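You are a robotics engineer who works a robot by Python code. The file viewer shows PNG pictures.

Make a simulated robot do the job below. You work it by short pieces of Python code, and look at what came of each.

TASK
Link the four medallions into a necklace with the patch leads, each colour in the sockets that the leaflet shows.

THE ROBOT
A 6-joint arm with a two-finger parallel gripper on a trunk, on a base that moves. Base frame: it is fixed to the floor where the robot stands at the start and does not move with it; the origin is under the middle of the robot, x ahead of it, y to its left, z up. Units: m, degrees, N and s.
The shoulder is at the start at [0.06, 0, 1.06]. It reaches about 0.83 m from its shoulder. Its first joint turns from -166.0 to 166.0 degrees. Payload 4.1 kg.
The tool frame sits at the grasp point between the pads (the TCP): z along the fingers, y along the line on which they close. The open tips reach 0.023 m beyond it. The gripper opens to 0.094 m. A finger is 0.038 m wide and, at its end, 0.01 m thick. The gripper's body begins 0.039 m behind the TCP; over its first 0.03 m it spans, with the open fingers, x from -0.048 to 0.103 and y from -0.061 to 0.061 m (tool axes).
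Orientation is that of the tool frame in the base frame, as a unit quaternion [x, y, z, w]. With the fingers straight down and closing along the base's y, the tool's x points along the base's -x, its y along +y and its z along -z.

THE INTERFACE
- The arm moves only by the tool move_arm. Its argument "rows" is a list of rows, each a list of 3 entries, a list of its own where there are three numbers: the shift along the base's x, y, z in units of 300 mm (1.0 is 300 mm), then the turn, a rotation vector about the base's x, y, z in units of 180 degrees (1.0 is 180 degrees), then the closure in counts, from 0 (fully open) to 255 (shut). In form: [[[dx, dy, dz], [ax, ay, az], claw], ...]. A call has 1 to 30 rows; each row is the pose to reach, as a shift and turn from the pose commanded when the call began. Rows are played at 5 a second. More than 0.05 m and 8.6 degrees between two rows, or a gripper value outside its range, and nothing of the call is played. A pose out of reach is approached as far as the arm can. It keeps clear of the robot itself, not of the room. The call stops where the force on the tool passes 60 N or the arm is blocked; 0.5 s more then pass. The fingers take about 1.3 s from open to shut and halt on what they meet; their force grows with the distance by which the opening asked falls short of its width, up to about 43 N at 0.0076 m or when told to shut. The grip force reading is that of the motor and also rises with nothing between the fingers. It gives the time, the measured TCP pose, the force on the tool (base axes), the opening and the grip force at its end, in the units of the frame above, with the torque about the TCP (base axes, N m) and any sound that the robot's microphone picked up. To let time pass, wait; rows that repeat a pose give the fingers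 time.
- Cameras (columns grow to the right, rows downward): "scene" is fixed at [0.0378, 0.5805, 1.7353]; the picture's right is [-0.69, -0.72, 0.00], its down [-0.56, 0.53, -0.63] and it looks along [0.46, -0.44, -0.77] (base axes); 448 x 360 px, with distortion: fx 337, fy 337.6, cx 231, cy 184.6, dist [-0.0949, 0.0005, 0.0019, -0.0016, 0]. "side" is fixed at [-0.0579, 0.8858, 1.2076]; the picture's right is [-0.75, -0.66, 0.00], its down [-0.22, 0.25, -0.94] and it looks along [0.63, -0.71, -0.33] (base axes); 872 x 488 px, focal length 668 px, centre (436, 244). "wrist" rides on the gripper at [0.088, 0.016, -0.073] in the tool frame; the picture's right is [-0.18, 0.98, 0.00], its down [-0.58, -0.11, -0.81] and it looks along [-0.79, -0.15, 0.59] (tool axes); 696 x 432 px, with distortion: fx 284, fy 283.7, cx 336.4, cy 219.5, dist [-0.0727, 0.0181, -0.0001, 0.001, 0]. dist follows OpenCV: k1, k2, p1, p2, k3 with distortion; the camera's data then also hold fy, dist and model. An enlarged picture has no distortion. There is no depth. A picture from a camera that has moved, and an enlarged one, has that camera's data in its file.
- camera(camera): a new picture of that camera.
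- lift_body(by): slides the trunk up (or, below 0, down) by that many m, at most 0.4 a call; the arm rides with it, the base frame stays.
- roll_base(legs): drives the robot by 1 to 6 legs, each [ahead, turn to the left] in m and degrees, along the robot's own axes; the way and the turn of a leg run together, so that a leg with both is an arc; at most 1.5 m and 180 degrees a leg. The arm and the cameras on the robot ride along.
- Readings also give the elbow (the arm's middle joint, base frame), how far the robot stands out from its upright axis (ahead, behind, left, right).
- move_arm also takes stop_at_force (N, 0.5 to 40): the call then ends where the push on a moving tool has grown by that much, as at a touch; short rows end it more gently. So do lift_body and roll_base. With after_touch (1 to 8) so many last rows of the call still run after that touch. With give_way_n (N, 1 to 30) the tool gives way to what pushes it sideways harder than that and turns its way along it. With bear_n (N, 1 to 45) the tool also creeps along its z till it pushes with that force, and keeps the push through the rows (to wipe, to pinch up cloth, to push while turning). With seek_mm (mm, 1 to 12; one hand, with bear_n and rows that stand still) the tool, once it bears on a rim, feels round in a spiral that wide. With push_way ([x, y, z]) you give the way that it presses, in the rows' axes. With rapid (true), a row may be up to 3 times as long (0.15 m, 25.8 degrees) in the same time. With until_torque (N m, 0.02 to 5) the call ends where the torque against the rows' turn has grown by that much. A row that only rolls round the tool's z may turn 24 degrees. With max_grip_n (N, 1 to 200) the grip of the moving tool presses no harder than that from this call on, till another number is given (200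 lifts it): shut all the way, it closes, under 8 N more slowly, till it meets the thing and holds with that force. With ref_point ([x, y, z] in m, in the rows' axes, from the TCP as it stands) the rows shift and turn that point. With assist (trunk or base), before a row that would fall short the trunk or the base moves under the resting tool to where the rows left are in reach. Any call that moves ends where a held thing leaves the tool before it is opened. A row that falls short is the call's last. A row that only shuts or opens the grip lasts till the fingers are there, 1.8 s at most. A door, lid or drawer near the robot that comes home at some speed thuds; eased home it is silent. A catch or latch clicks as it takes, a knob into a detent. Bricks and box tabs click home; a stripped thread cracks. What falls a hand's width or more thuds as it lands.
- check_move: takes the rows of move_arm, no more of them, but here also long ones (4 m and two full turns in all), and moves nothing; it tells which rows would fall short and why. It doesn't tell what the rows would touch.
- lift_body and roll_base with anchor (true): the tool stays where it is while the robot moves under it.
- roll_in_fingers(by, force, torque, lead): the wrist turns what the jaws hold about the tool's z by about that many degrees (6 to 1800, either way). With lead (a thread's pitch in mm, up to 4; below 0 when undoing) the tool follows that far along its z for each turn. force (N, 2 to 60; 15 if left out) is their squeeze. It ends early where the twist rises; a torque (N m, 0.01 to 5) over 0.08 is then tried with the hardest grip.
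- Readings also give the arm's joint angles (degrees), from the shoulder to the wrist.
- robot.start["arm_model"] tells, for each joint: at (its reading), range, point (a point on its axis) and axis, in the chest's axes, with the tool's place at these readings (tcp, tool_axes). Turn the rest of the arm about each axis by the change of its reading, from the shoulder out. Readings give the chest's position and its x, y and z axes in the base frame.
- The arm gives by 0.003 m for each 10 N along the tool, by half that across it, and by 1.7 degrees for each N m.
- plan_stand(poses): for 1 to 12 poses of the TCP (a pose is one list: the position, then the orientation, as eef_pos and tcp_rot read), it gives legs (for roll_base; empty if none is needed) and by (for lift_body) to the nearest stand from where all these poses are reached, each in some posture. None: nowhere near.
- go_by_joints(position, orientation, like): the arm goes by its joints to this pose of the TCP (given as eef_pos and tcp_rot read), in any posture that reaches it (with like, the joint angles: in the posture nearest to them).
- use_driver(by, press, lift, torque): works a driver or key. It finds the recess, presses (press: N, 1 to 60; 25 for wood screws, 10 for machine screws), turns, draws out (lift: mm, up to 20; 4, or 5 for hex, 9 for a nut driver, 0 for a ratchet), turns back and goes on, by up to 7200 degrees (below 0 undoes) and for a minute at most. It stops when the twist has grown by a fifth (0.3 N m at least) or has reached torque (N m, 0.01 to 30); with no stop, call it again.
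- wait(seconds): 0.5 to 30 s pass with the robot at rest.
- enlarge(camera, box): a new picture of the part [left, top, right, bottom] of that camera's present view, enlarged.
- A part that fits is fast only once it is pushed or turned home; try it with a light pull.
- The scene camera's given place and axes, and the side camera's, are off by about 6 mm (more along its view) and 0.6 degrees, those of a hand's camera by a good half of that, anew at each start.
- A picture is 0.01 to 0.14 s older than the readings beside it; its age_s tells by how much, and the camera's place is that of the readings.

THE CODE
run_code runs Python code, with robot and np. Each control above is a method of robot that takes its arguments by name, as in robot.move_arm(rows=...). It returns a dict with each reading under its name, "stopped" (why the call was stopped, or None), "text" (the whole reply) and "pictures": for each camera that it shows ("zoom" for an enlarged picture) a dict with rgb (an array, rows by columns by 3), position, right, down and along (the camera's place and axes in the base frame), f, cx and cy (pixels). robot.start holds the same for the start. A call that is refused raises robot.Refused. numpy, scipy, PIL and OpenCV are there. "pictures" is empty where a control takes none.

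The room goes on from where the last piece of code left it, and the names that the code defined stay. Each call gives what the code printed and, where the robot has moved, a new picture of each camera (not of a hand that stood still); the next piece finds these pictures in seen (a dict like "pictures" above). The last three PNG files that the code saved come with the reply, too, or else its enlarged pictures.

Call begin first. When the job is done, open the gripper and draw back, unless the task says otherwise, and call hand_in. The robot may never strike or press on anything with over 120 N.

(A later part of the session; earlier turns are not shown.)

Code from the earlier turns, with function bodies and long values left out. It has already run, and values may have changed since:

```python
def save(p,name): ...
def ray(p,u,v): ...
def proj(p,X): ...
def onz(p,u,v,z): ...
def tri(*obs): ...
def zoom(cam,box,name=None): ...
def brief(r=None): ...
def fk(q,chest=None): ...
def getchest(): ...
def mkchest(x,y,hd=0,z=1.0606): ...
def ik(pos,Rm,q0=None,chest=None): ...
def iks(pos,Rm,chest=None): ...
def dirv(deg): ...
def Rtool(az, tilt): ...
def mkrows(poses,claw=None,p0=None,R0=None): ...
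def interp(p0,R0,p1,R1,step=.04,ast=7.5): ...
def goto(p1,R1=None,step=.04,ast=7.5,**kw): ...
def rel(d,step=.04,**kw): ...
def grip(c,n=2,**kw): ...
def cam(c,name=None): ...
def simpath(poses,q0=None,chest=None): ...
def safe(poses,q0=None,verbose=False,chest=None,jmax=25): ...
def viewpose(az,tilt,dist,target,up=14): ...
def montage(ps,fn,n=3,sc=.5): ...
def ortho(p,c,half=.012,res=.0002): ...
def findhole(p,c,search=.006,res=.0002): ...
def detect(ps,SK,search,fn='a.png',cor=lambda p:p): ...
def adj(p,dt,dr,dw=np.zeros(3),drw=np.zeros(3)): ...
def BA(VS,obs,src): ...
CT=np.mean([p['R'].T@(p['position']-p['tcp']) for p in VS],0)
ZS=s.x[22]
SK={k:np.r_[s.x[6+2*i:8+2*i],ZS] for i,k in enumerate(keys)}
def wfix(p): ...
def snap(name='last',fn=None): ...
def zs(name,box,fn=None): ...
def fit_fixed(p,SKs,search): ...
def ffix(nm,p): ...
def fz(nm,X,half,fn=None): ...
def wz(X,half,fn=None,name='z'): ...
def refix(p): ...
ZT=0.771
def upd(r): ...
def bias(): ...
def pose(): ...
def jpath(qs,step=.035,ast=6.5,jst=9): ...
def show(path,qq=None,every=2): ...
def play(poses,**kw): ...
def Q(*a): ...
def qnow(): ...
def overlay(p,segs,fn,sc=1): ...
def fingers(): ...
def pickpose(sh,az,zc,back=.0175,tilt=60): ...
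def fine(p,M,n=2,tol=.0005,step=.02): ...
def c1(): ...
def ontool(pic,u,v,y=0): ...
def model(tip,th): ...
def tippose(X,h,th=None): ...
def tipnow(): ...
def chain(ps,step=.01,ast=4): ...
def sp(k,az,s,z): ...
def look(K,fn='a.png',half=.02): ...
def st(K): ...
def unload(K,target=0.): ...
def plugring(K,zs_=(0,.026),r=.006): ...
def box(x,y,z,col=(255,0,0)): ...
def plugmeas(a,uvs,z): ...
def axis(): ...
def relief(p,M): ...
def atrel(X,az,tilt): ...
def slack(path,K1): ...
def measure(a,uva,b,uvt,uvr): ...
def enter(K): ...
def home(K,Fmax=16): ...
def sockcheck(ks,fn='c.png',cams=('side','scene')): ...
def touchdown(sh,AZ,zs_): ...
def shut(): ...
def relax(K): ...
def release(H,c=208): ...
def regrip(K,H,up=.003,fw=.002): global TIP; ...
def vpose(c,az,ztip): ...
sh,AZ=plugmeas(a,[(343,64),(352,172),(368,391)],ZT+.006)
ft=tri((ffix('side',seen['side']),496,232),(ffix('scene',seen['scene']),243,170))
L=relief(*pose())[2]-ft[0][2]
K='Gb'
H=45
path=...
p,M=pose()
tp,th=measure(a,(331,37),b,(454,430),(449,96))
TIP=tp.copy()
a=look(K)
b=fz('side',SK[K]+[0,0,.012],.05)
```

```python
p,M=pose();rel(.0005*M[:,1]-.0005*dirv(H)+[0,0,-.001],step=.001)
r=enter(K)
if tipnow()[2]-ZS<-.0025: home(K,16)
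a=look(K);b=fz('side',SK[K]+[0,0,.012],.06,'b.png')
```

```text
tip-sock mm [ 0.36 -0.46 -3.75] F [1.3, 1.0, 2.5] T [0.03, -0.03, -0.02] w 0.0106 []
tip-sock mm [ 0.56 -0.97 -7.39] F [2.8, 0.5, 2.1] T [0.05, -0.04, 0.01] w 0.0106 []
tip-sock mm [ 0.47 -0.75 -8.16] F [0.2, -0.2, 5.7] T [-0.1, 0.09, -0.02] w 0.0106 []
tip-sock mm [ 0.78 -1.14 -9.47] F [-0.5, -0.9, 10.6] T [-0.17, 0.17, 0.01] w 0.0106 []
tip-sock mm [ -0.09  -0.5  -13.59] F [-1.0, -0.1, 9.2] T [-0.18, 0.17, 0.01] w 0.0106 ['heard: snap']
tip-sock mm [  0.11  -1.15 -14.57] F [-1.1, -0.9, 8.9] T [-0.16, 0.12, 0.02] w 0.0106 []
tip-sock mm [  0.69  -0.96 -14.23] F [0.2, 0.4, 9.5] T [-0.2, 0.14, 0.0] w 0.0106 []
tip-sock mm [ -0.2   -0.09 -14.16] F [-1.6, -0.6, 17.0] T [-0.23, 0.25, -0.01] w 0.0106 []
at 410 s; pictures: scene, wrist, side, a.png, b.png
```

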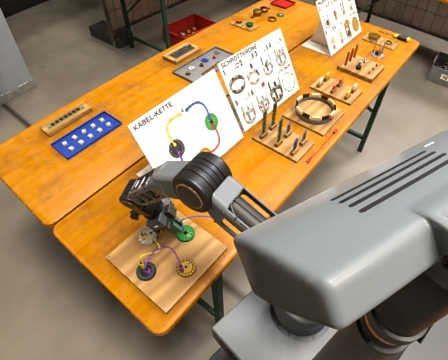

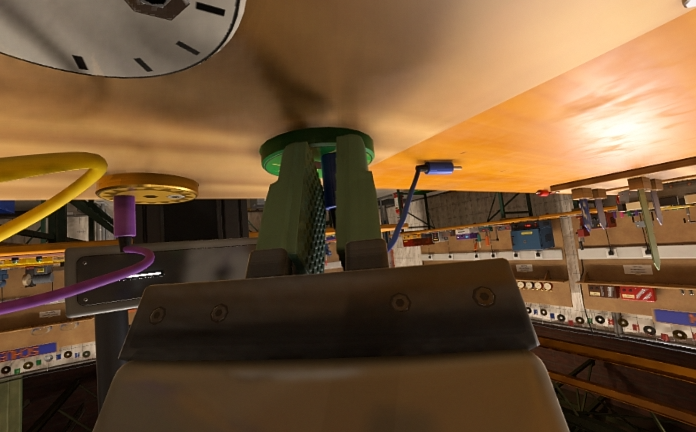

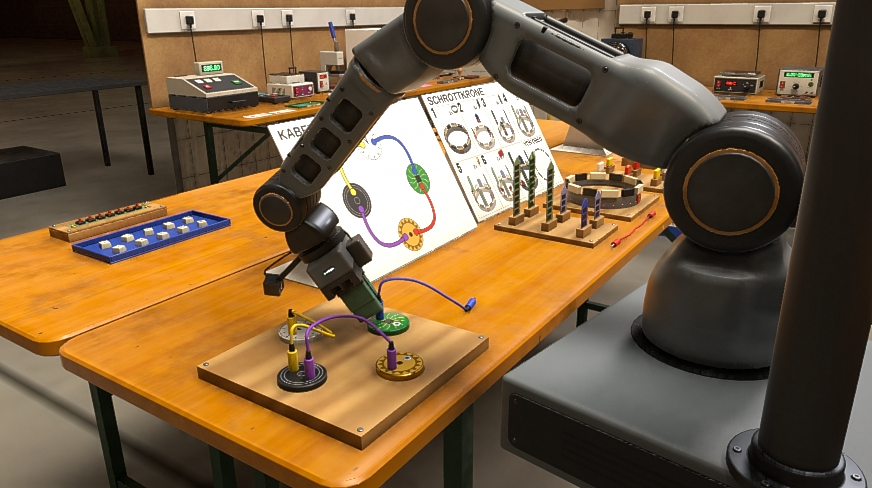

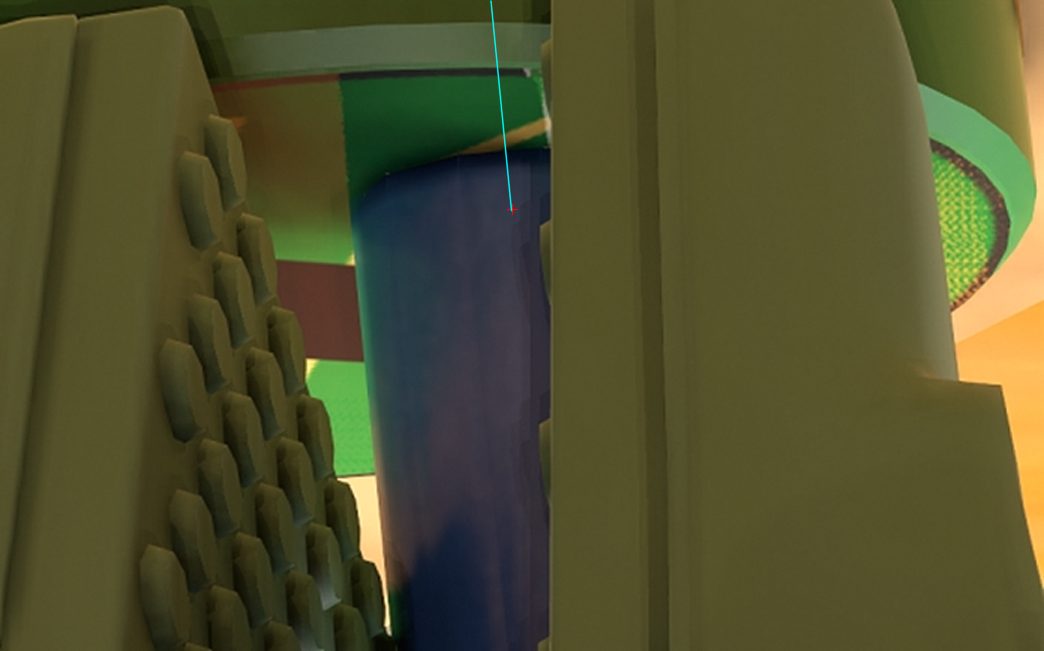

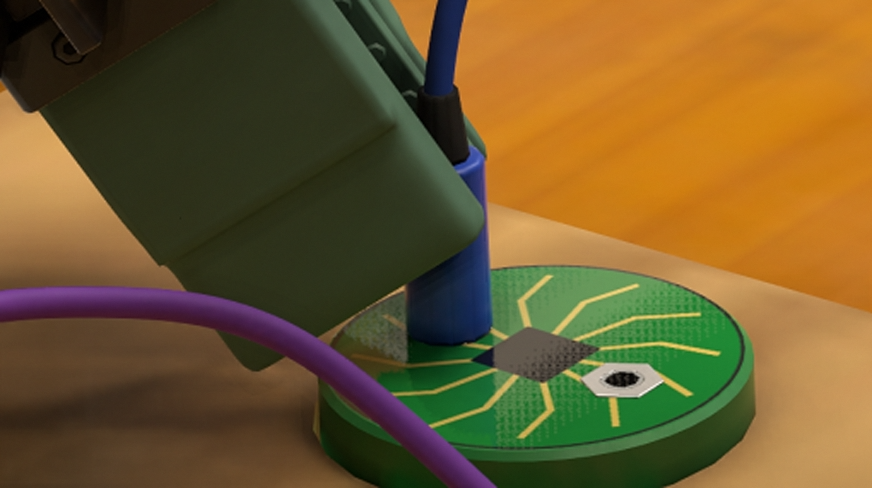

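```python
relax(K)
grip(200,n=2);rel(.018*dirv(H)+[0,0,.012],step=.005);rel(.01*dirv(H)+[0,0,.10],step=.015);brief()
path=chain([(np.array([.58,.30,.99]),Rtool(100,-5)),(np.array([.54,.22,1.0]),Rtool(200,0)),(np.array([.52,.14,.97]),Rtool(-80,25))],step=.03,ast=6);print(safe(path));play(path);brief()
grip(120)
c=fz('side',np.array([.54,.2,.80]),.16,'c.png');a=wz(np.array([.52,.14,.777]),.08,'a.png')
```

```text
tip-sock mm [ -0.39  -0.16 -14.36] F [-0.4, -0.5, 7.6] T [-0.2, 0.11, 0.01] w 0.0106 []
tip-sock mm [ -0.32  -0.98 -13.69] F [-1.1, -0.3, 2.2] T [-0.12, 0.04, 0.01] w 0.0106 []
tip-sock mm [ -0.71  -0.62 -14.19] F [-0.3, -1.0, 2.4] T [-0.07, -0.03, -0.02] w 0.0106 []
tip-sock mm [ -0.51  -0.3  -14.03] F [-0.4, -1.9, 0.1] T [-0.02, -0.02, 0.01] w 0.0106 []
t 415.8 pos [0.6119 0.3302 0.9376] F [1.1, -0.3, -0.1] T [-0.01, -0.02, 0.03] w 0.0205 gf 0.0 q [-15.4, 48.0, 0.0, 75.0, -15.0, 84.7, 155.0] stop None
(True, array([  5.0292,  15.3664,   0.    , 121.7416, -37.3119,  42.1965,
       -77.5339]), np.float64(7.325185157917971))
t 425.0 pos [0.5206 0.1403 0.9667] F [0.3, 0.1, 0.1] T [0.02, 0.02, 0.01] w 0.0205 gf 0.1 q [5.1, 15.7, 0.0, 121.8, -38.0, 42.0, -76.9] stop None
at 426 s; pictures: scene, wrist, side, c.png, a.png
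```

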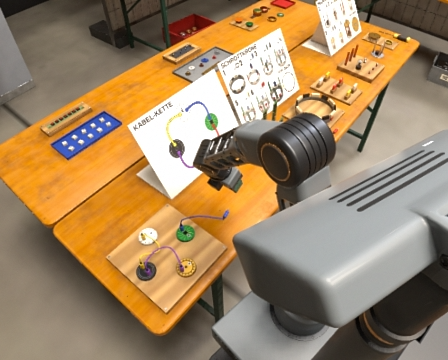

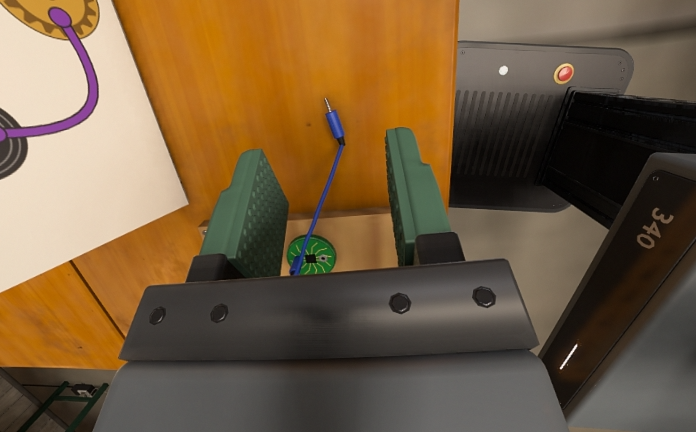

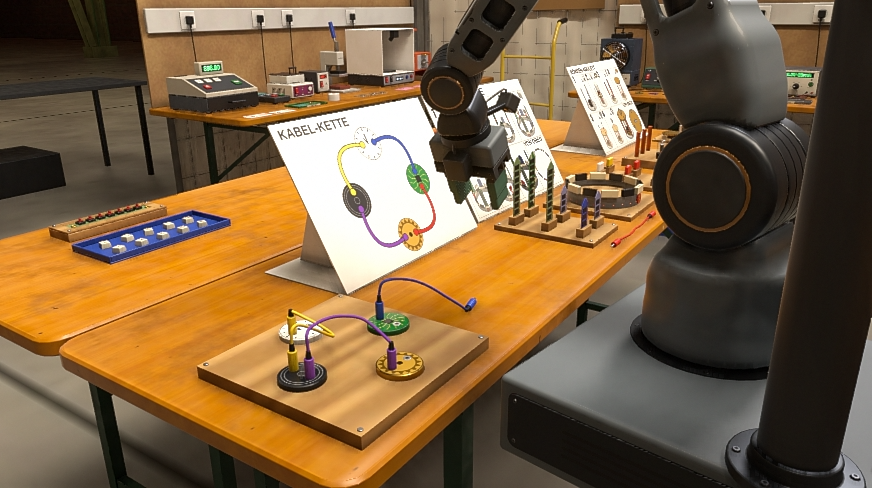

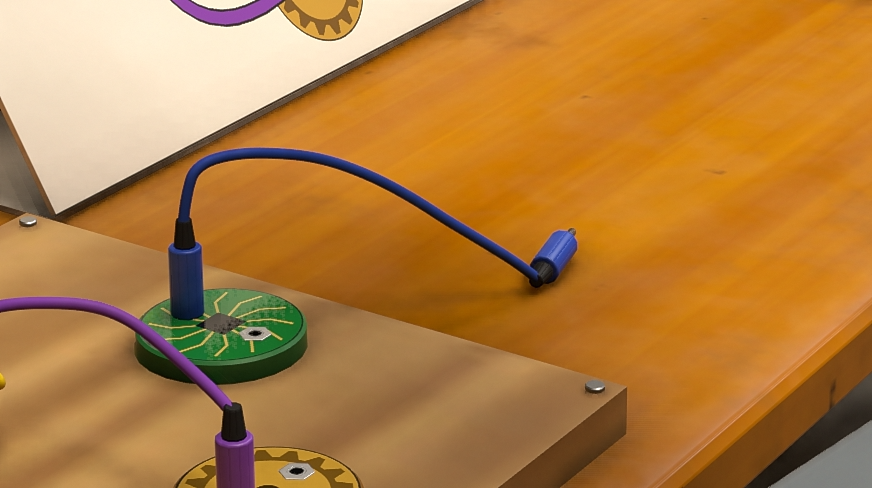

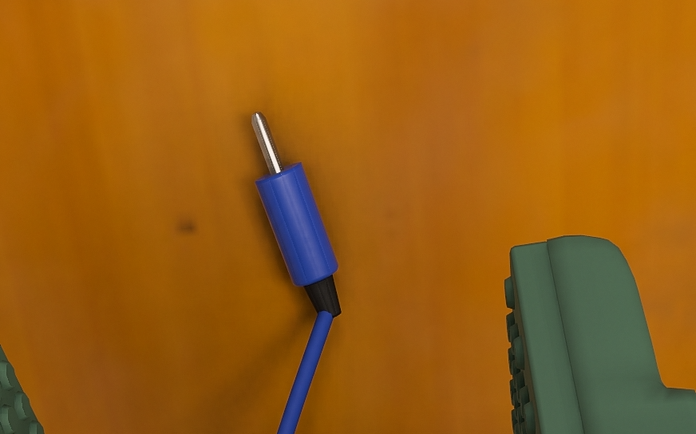

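```python
c=fz('side',np.array([.525,.13,.777]),.05,'c.png')
t,s_,r_,e_=[onz(a,*uv,ZT+.006) for uv in[(257,113),(279,173),(315,278),(328,313)]];print(t,s_,r_,e_)
AZ=np.degrees(np.arctan2(*(t-r_)[[1,0]]));print(AZ)
overlay(c,[([x],(255,0,0)) for x in(t,s_,r_,e_)],'c.png')
```

```text
[0.5417 0.1164 0.777 ] [0.5367 0.1293 0.777 ] [0.528  0.1533 0.777 ] [0.5247 0.1617 0.777 ]
-69.56353989115455
at 426 s; pictures: c.png
```

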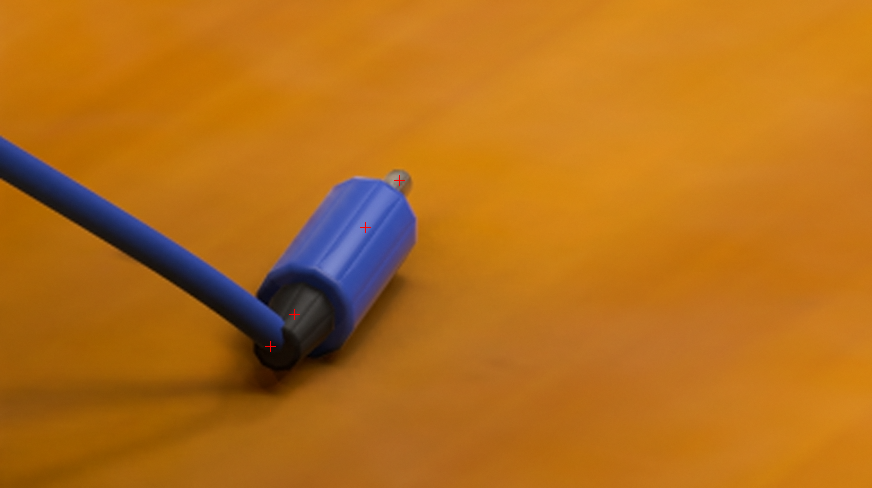

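```python
sh=s_;TILT=55;BACK=.020
grip(170)
path=chain([pickpose(sh,AZ,ZT+.09,BACK,45),pickpose(sh,AZ,ZT+.05,BACK,TILT),pickpose(sh,AZ,ZT+.02,BACK,TILT)],step=.015,ast=5);print(safe(path));play(path);brief()
a=wz(sh-.006*dirv(AZ),.04,'a.png');b=fz('side',np.array([.53,.19,.80]),.1,'b.png')
```

```text
(True, array([ -7.4818,  46.9929,   0.    , 123.5688, -96.6618,  53.3452,
       -11.4766]), np.float64(8.074520955557581))
t 430.1 pos [0.5281 0.153  0.8203] F [-0.5, -0.7, 0.2] T [-0.03, -0.02, -0.01] w 0.0312 gf 0.2 q [-7.0, 46.6, 0.0, 123.6, -97.0, 53.1, -11.6] stop None
at 430 s; pictures: scene, wrist, side, a.png, b.png
```

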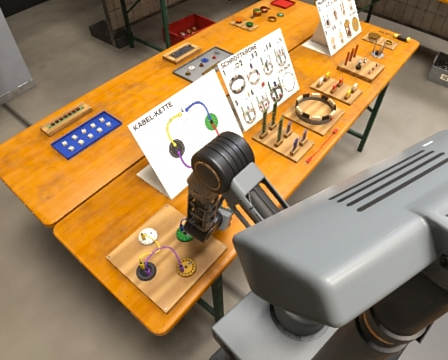

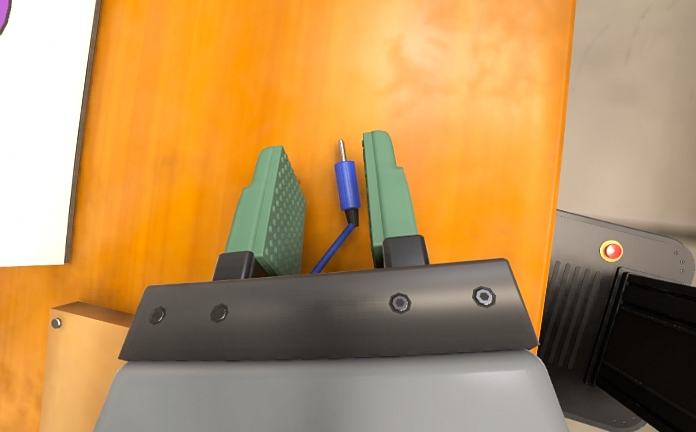

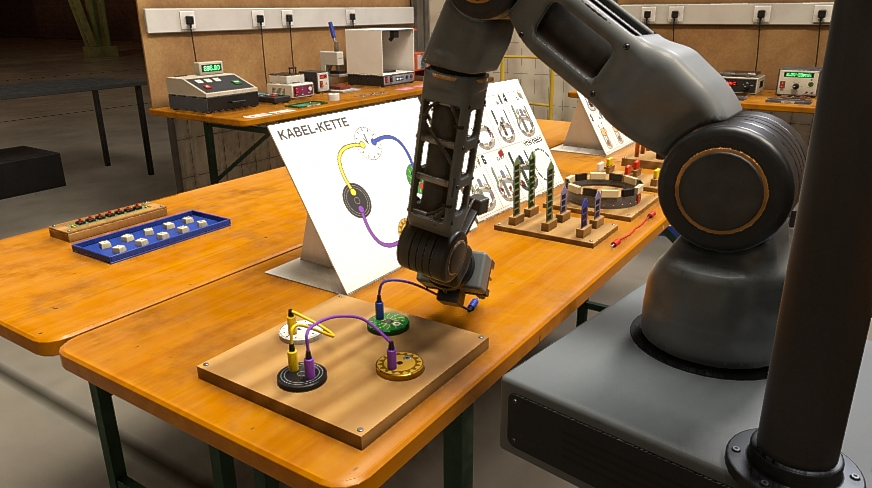

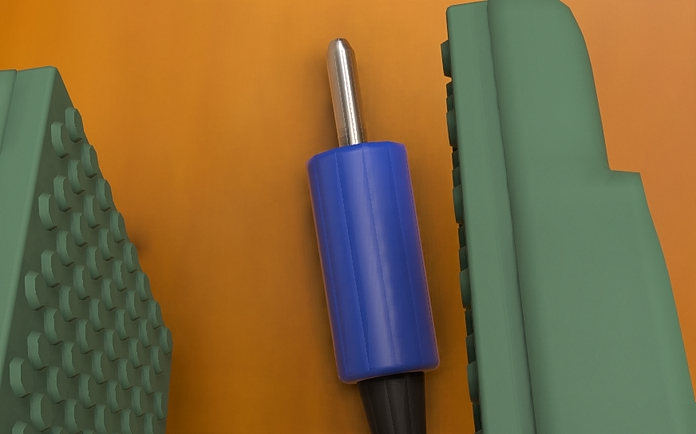

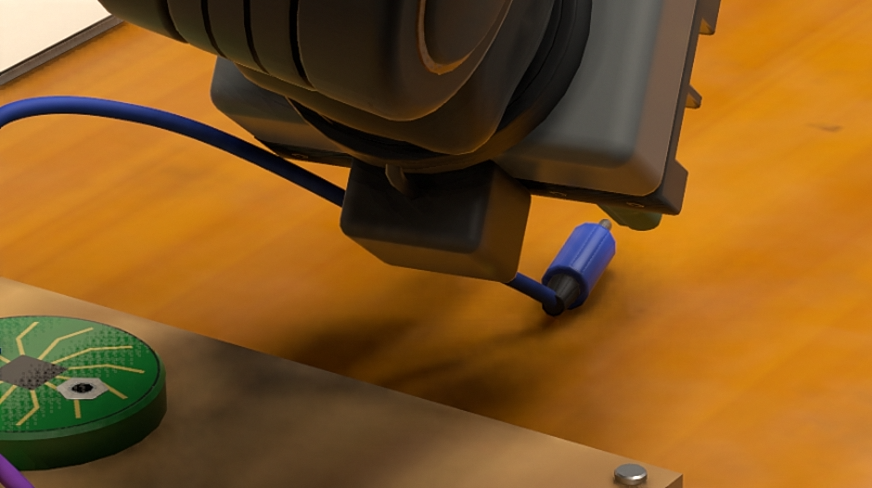

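```python
sh,AZ=plugmeas(a,[(339,39),(357,153),(388,373)],ZT+.006)
r=touchdown(sh,AZ,ZT)
a=wz(sh-.006*dirv(AZ),.04,'a.png');b=fz('side',np.array([.53,.19,.80]),.1,'b.png')
```

```text
sh [0.5352 0.1267 0.777 ] az -67.4 len 25.8 13.5 back 20.9 tool [array([-11.9,   3.1,  60.3]), array([-19.7,   3.7,  49.2]), array([-34.6,   4.6,  28.1])]
STOPPED stopped in row 6: the force on the tool changed by as much as was asked; the commanded pose now lies on the row's line, as far along as the tool got
t 433.7 pos [0.5229 0.1519 0.7975] F [0.1, 0.1, 1.1] T [-0.03, 0.02, -0.01] w 0.0312 gf 0.1 q [-6.2, 50.2, 0.0, 123.9, -103.1, 53.3, -6.8] stop stopped in row 6: the force on the tool changed by as much as was asked; the commanded pose now lies on the row's line, as far along as the tool got
c1 [0.5267 0.1442 0.7707] back 0.019350645270058302 lat -0.0011255635689039181
at 434 s; pictures: scene, wrist, side, a.png, b.png
```

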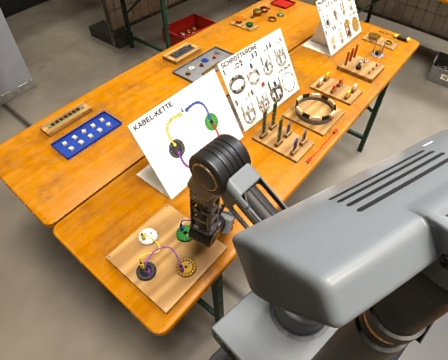

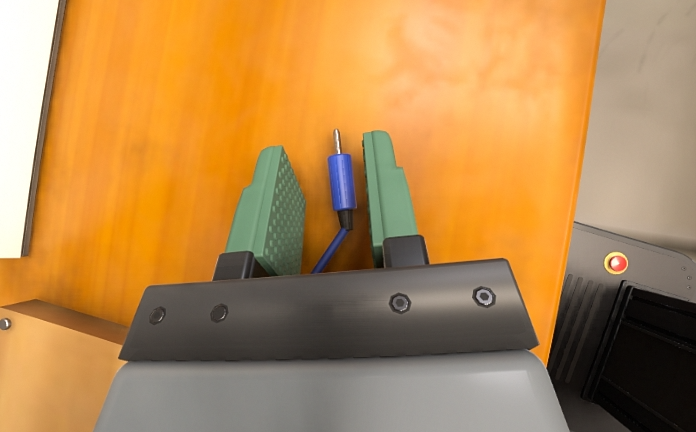

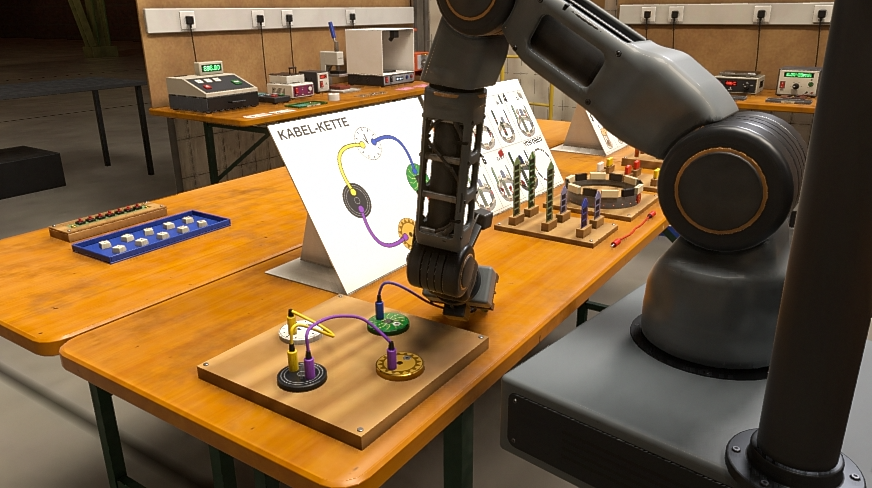

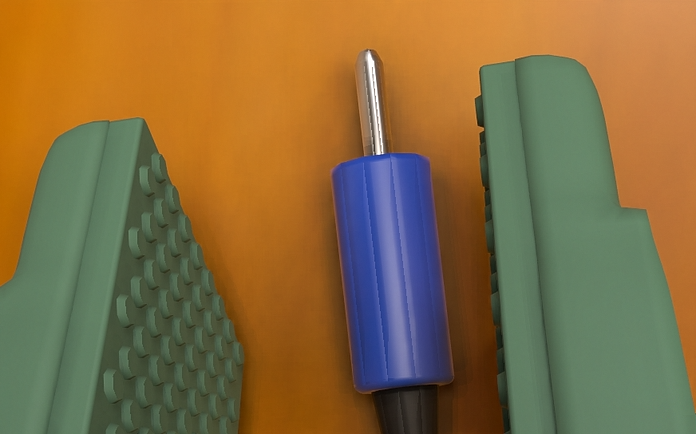

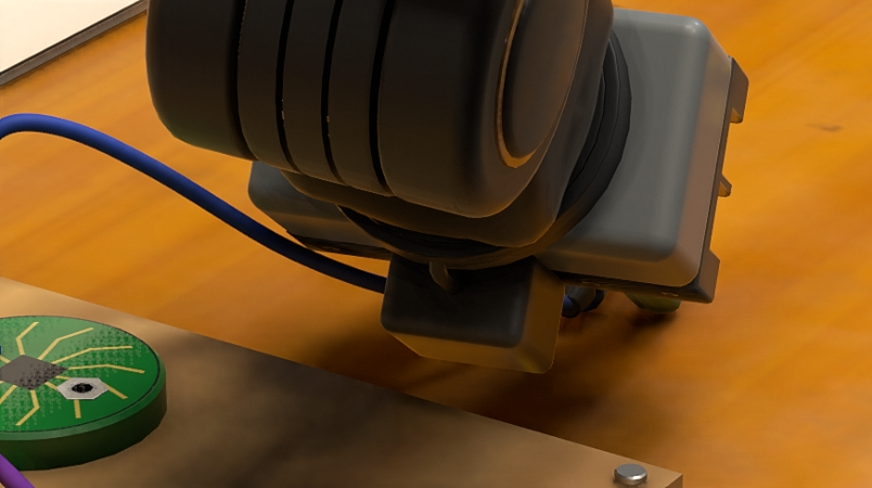

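```python
sh,AZ=plugmeas(a,[(369,50),(381,165),(404,383)],ZT+.006)
p,M=pose();rel(M[:,1]*.001+[0,0,.0002]);shut()
p,M=pose();TIP=M.T@(sh+.0135*dirv(AZ)-p);TIP[1]=0;TH=35;print(TIP*1000)
rel(.008*dirv(70)+[0,0,.03],step=.008);brief()
path=chain([atrel([.56,.18,.86],-75,25),atrel([.59,.19,.885],-100,-5),atrel([.60,.195,.885],-125,-35)],step=.015,ast=5)
print(safe(path),slack(path,'Gb'));play(path,stop_at_force=6);brief()
p,M=pose()
b=fz('side',p+M@np.array([-.01,0,.025]),.06,'b.png');a=wz(p+M@np.array([-.005,0,.03]),.035,'a.png')
```

```text
sh [0.531  0.1251 0.777 ] az -67.1 len 25.5 13.6 back 19.3 tool [array([ 5.1,  3.4, 46.2]), array([-2.8,  3.4, 35.1]), array([-17.5,   3.4,  14.3])]
t 437.1 pos [0.5225 0.1519 0.7977] F [-1.0, 1.0, 0.1] T [0.01, 0.02, -0.03] w 0.0107 gf 42.4 q [-6.3, 50.2, 0.0, 123.8, -102.7, 53.4, -7.3] stop None
[0.5265 0.1445 0.7708]
[ 5.0425  0.     46.6116]
t 438.2 pos [0.5253 0.1591 0.8277] F [0.4, -0.4, -0.9] T [-0.01, 0.01, 0.03] w 0.0107 gf 42.6 q [-7.7, 44.8, 0.0, 125.6, -98.7, 52.9, -11.8] stop None
(True, array([  21.1572,   36.8392,    0.    ,  111.5331,   60.4449,   39.9127,
       -127.3076]), np.float64(10.374017627131678)) [135, 130, 127, 124, 121, 120, 119, 117, 116, 116, 115, 115, 116, 117, 118, 117, 116, 116, 116, 115, 115, 115, 115]
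t 444.3 pos [0.5882 0.1752 0.8781] F [0.0, -0.7, 0.4] T [0.01, 0.0, -0.01] w 0.0107 gf 43.3 q [21.4, 36.6, 0.0, 111.3, 59.7, 39.9, -126.6] stop None
at 444 s; pictures: scene, wrist, side, b.png, a.png
```

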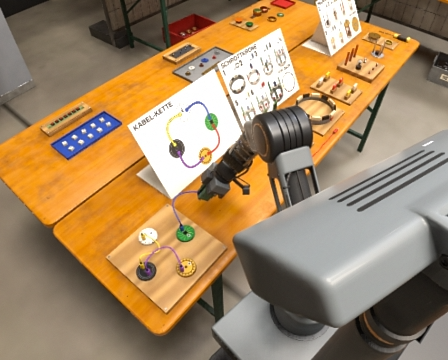

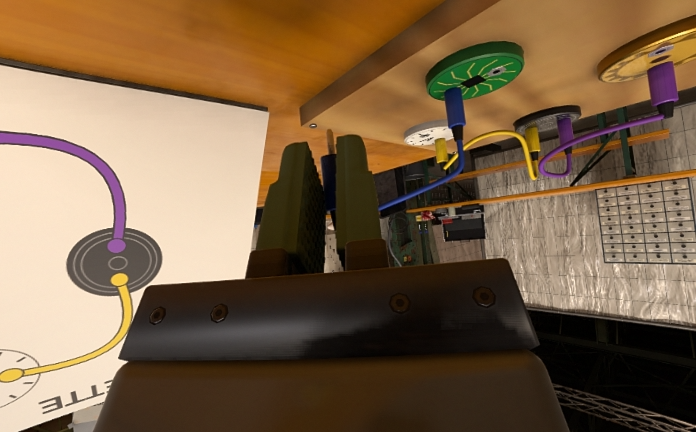

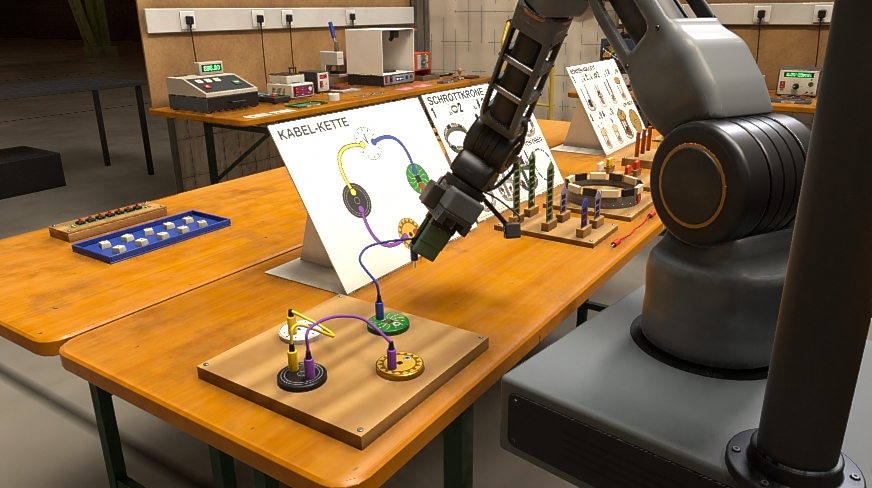

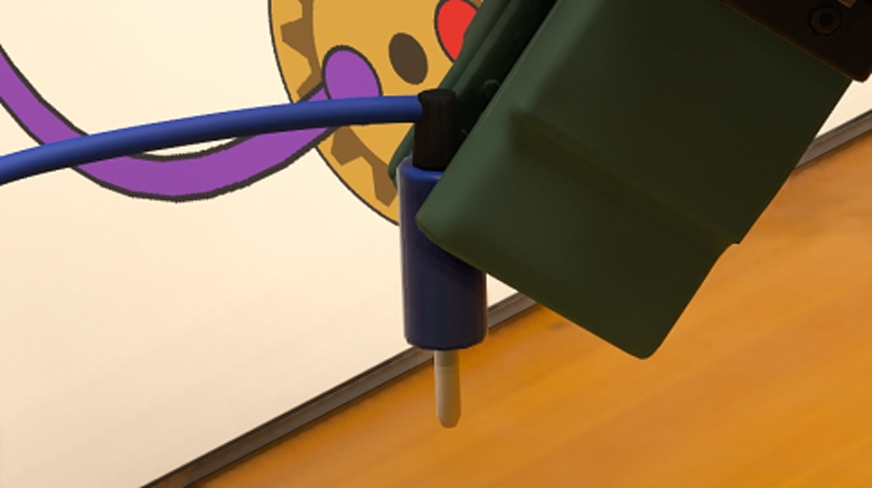

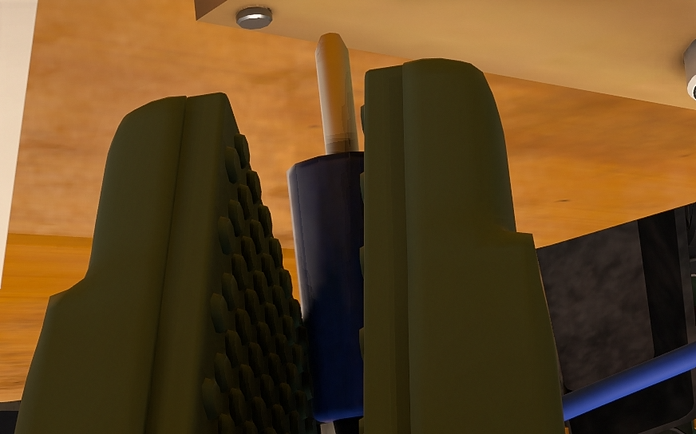

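```python
tp,th=measure(a,(331,35),b,(450,426),(436,95))
TIP=tp.copy();TH=th;K='Cb';H=-66
o=sockcheck(['Cb','Gr','Er'],'c.png')
path=chain([atrel([.65,.235,.89],-105,-TH),atrel([.665,.30,.89],-85,-TH),atrel([.645,.36,.89],-70,-TH),tippose(SK[K]+[0,0,.025],H)],step=.01,ast=4)
print(safe(path),slack(path,'Gb'));print(np.max([(p+M@CT) for p,M in path],0));r=play(path,stop_at_force=5);brief()
b=fz('side',SK[K]+[0,0,.03],.12,'b.png')
```

```text
tip [ 5.6603  0.1363 46.3159] [0.0001, 0.0001] theta 35.88821368330588 len 0.04952742268952231
side Cb [-3.8  6.6  0. ] 100
side Gr [-0.2 -0.2  0. ] 151
side Er [0. 0. 0.] 178
scene Cb [0.4 0.4 0. ] 220
scene Gr [ 0.  -0.2  0. ] 208
scene Er [0. 0. 0.] 234
(True, array([  -1.3931,   55.6815,    0.    ,   76.7602,   35.6331,   67.8412,
       -132.8429]), np.float64(3.0838859690344265)) [114, 112, 110, 109, 109, 110, 112, 108, 106, 104, 104, 104, 105, 106, 105, 104, 104, 104, 106, 108, 111, 108, 107, 106]
[0.6765 0.2433 0.8881]
t 453.8 pos [0.6436 0.353  0.862 ] F [-0.9, 0.4, -1.1] T [-0.01, 0.01, -0.02] w 0.0107 gf 43.4 q [-1.2, 55.8, 0.0, 76.7, 35.6, 68.1, -132.8] stop None
at 454 s; pictures: scene, wrist, side, c.png, b.png
```

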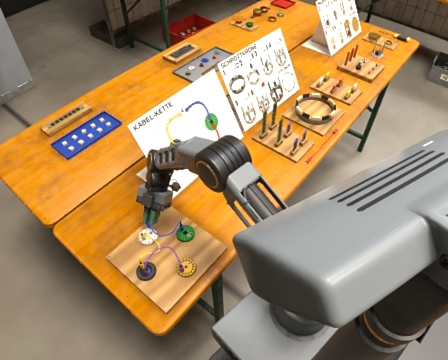

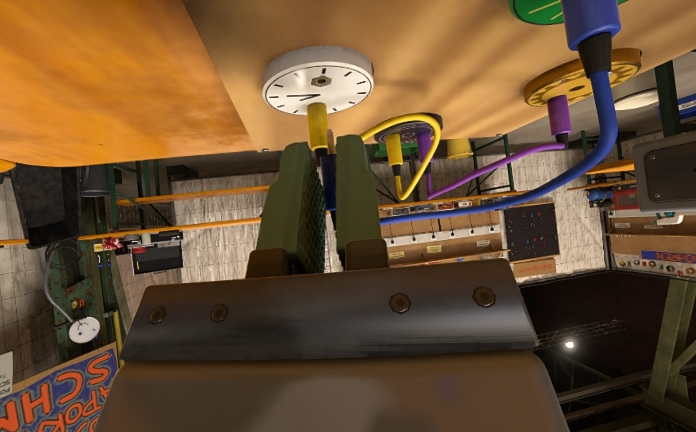

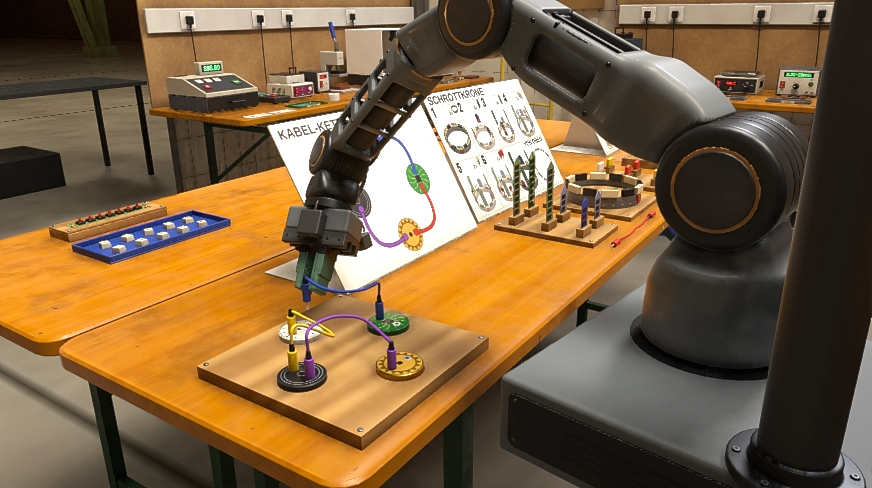

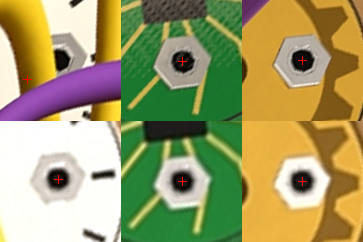

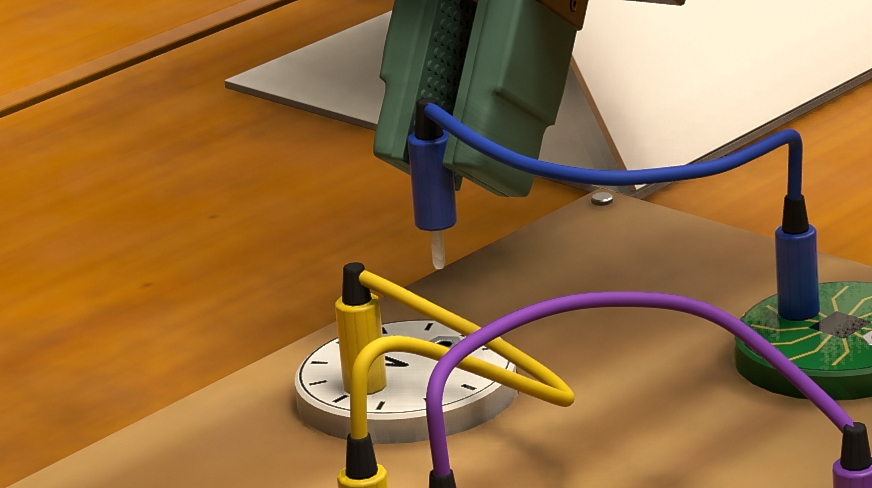

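```python
SK['Cb']=SK['Cb']+[.0003,.0003,0]
goto(*tippose(SK[K]+[0,0,.008],H),step=.004,stop_at_force=4)
fine(*tippose(SK[K]+[0,0,.004],H),n=1,step=.005);upd(robot.wait(seconds=.5));st(K)
a=look(K);b=fz('side',SK[K]+[0,0,.012],.05)
overlay(b,[([tipnow()],(0,255,255)),([SK[K]],(255,0,0))],'b.png',1.3)
```

```text
err mm [-1.15 -0.04 -1.27] deg 0.31
tip-sock mm [-1.11 -0.25  2.62] F [-0.4, 0.6, 0.3] T [-0.01, 0.0, 0.0] w 0.0107 []
at 457 s; pictures: scene, wrist, side, a.png, b.png
```

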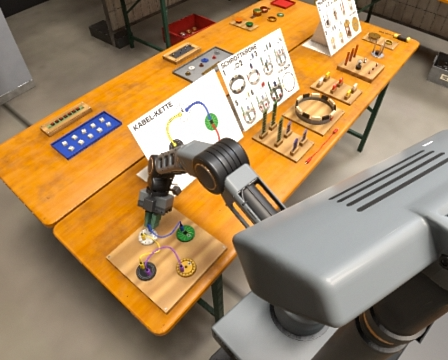

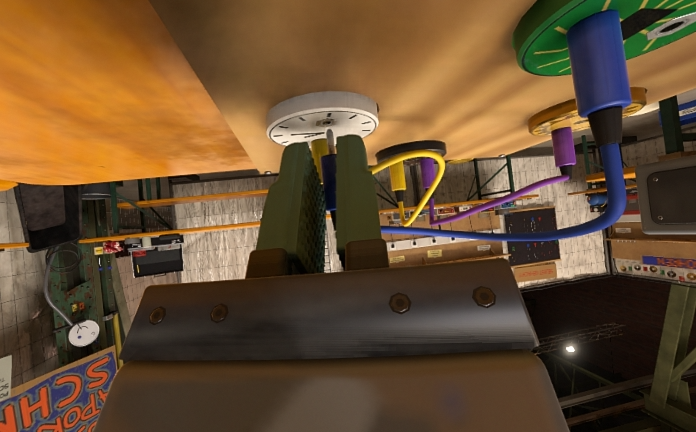

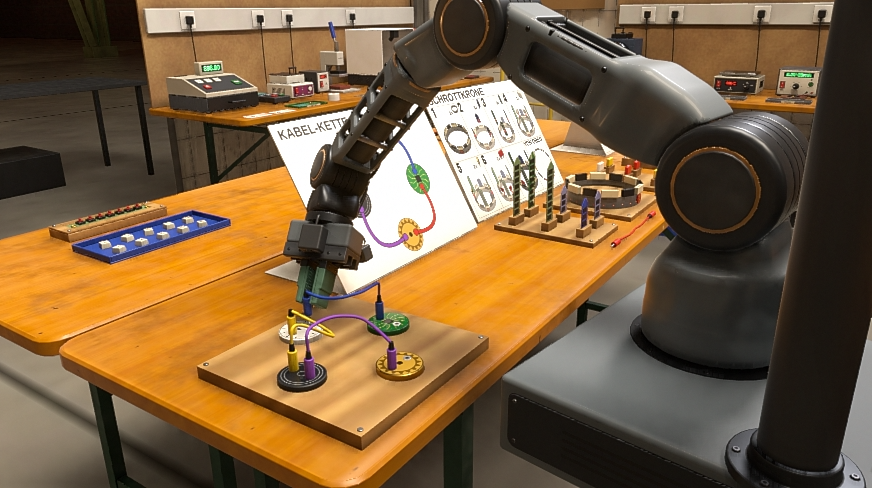

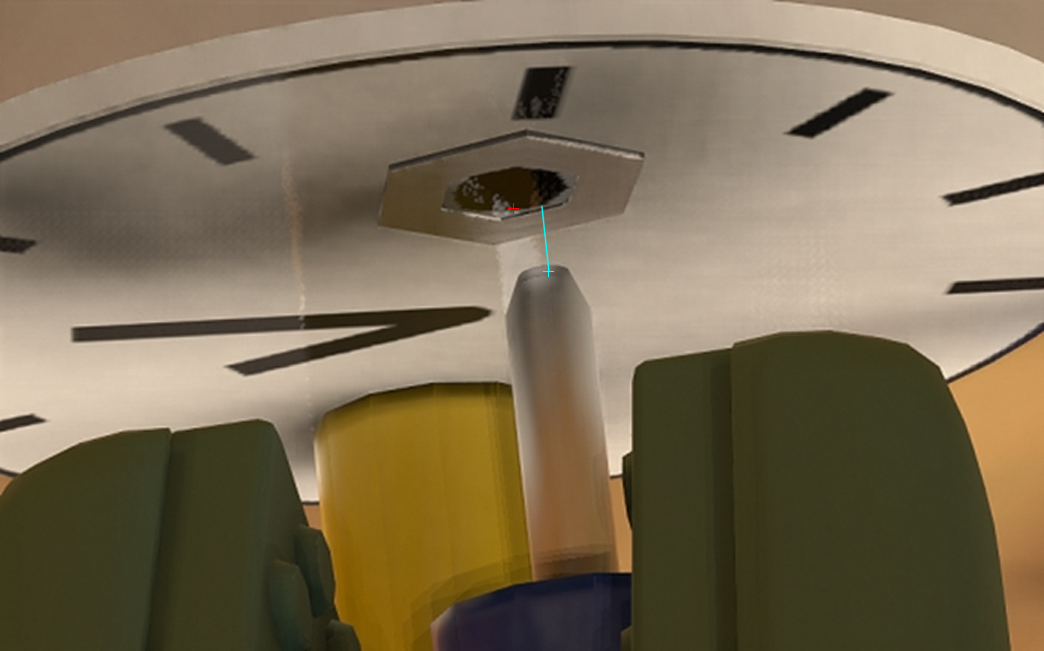

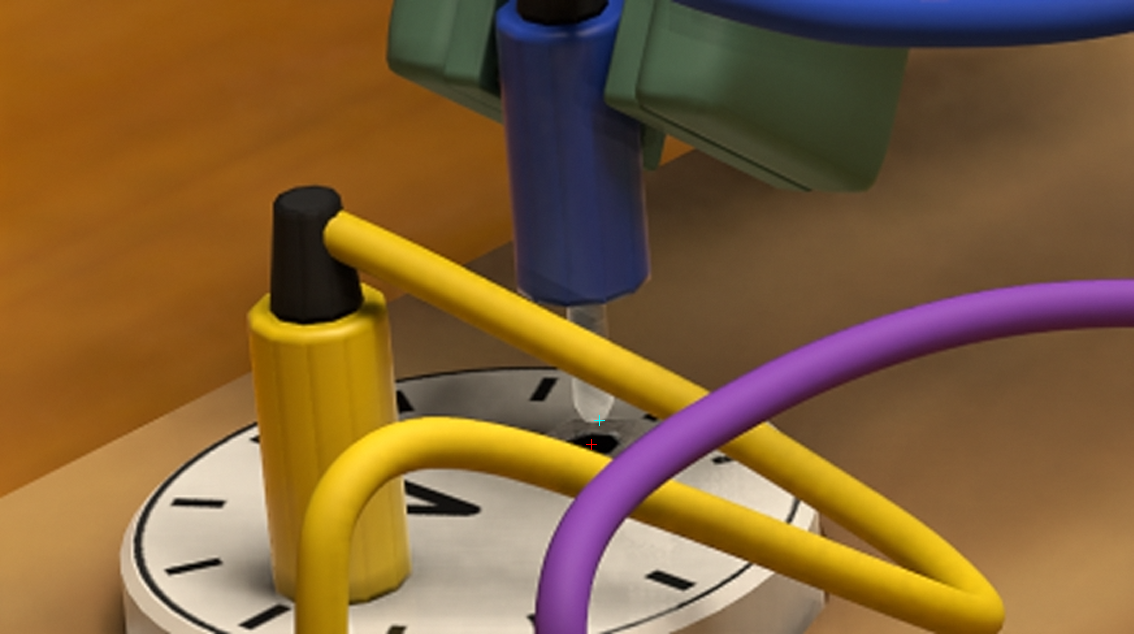

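```python
def offs(a,ta,ha,b,tb,hb):
    f=lambda uv,s:[(x+.5)/s-.5 for x in uv]
    T_=tri((a,*f(ta,1.5)),(b,*f(tb,1.3)));H_=tri((a,*f(ha,1.5)),(b,*f(hb,1.3)));d=H_[0]-T_[0];p,M=pose()
    print(T_,H_,'d',d*1000,'lat',d@M[:,1]*1000,'along h',d@dirv(H)*1000);return d
d=offs(a,(545,272),(510,189),b,(594,419),(593,444))
p,M=pose()
rel(-.0011*M[:,1]+.0004*dirv(H),step=.001);upd(robot.wait(seconds=.7));st(K)
a=look(K);b=fz('side',SK[K]+[0,0,.012],.05)
overlay(b,[([tipnow()],(0,255,255)),([SK[K]],(255,0,0))],'b.png',1.3)
```

```text
(array([0.6341, 0.374 , 0.8002]), [0.0001, 0.0001]) (array([0.6353, 0.3734, 0.7971]), [0.0002, 0.0002]) d [ 1.2518 -0.6245 -3.0895] lat -0.8967575587548733 along h 1.0796789743975301
tip-sock mm [-0.49 -0.13  2.2 ] F [-0.2, 0.5, 0.4] T [0.0, 0.02, 0.03] w 0.0107 []
at 458 s; pictures: scene, wrist, side, a.png, b.png
```

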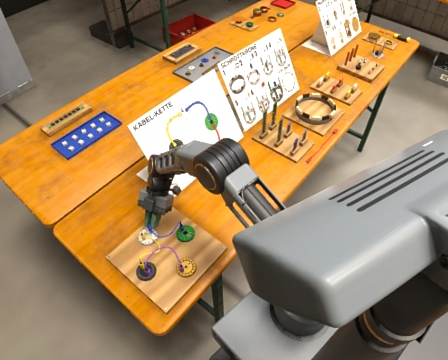

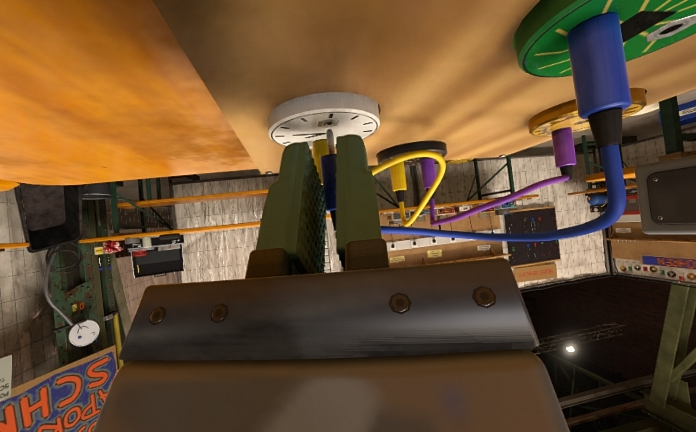

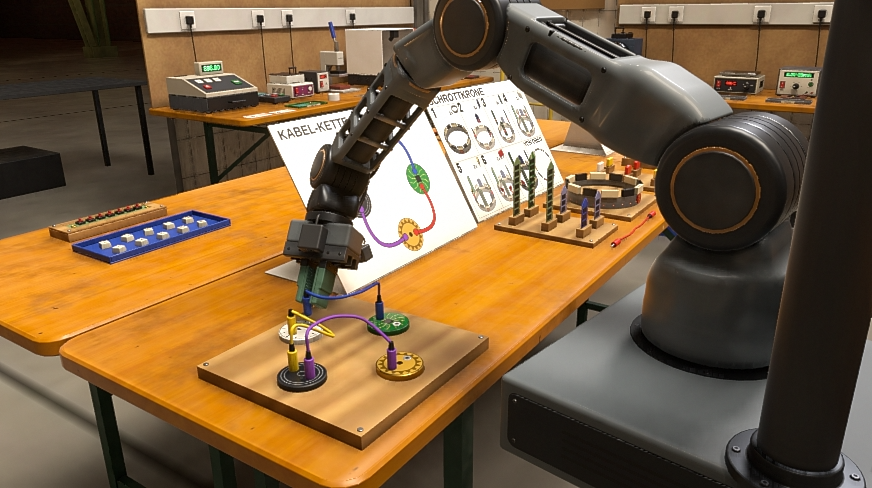

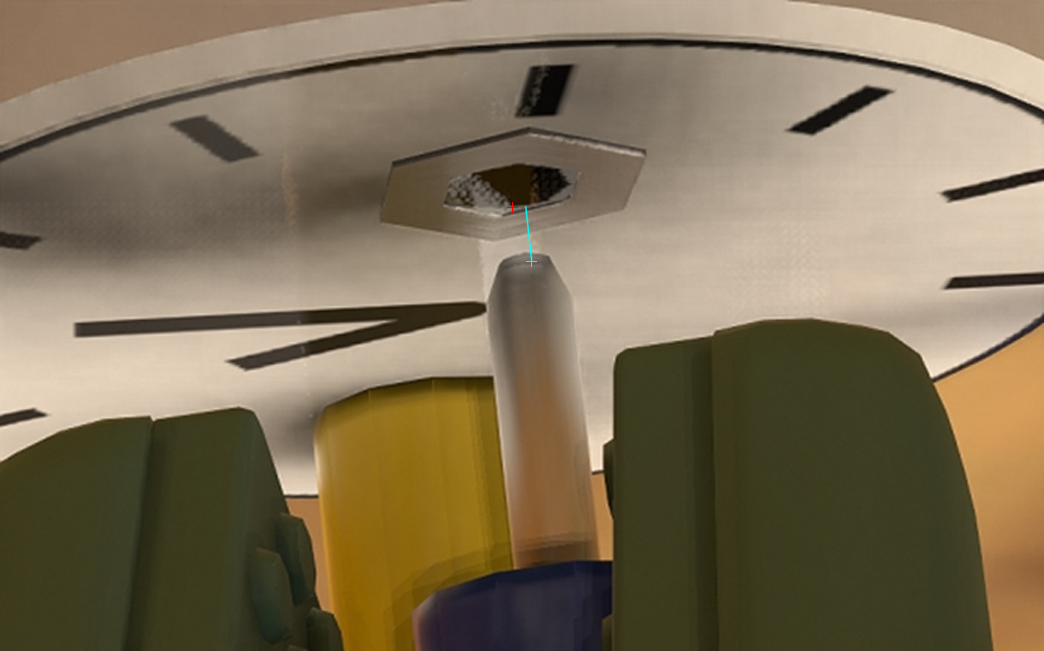

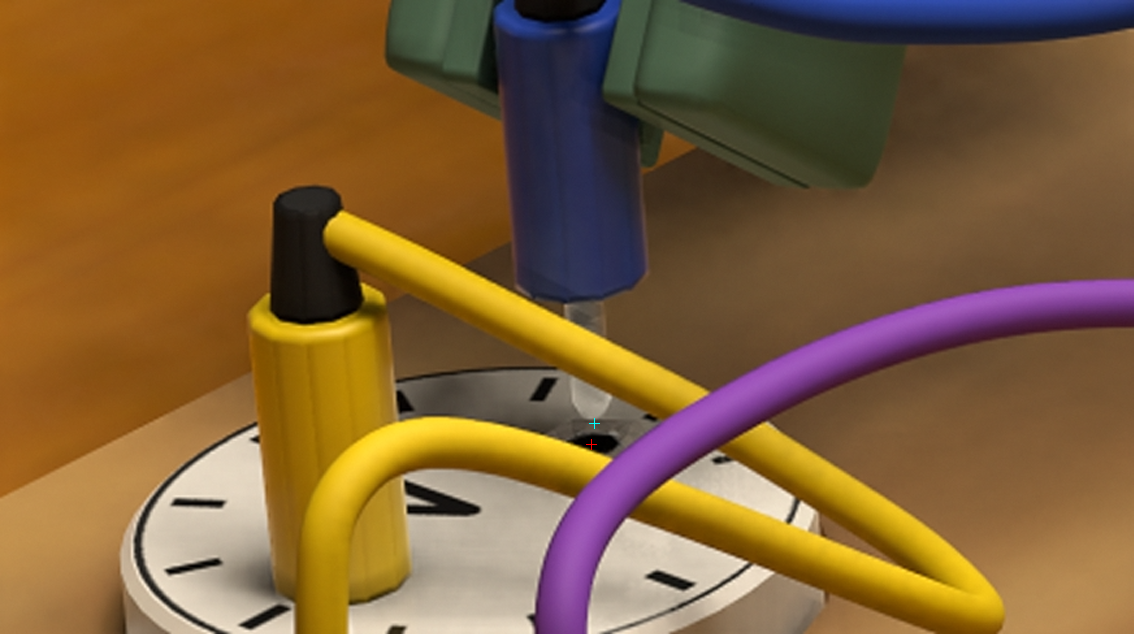

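```python
rel(-.0002*M[:,1]+.0004*dirv(H)+[0,0,-.0005],step=.001)
r=enter(K)
if tipnow()[2]-ZS<-.0025: home(K,16)
a=look(K);b=fz('side',SK[K]+[0,0,.012],.06,'b.png')
```

```text
tip-sock mm [ 0.4  -0.23 -3.06] F [-0.4, -0.1, 1.1] T [0.03, -0.01, 0.03] w 0.0107 []
tip-sock mm [ 0.61 -0.72 -4.69] F [-1.0, -1.0, 4.9] T [0.11, 0.07, -0.01] w 0.0107 []
tip-sock mm [ 0.77 -0.61 -7.23] F [-0.3, 0.1, 3.4] T [0.08, 0.05, -0.01] w 0.0107 []
tip-sock mm [ 0.42 -0.29 -8.6 ] F [-0.9, 0.6, 7.0] T [0.13, 0.07, 0.0] w 0.0107 []
tip-sock mm [  1.36   0.01 -11.31] F [-0.8, 1.4, 10.2] T [0.23, 0.15, 0.02] w 0.0107 []
tip-sock mm [  0.76   0.82 -14.23] F [-2.9, 0.1, 8.2] T [0.14, 0.18, 0.08] w 0.0107 []
tip-sock mm [  1.07   0.66 -14.19] F [-3.9, -1.2, 9.4] T [0.13, 0.18, 0.11] w 0.0107 ['heard: snap']
tip-sock mm [  0.51   0.3  -15.83] F [-0.9, -0.6, 9.6] T [0.2, 0.16, 0.03] w 0.0107 []
tip-sock mm [  0.98   0.5  -15.79] F [0.2, -0.9, 11.6] T [0.23, 0.14, 0.02] w 0.0107 []
tip-sock mm [  1.09   0.66 -15.77] F [-2.5, 0.0, 17.1] T [0.33, 0.24, 0.02] w 0.0107 []
at 466 s; pictures: scene, wrist, side, a.png, b.png
```

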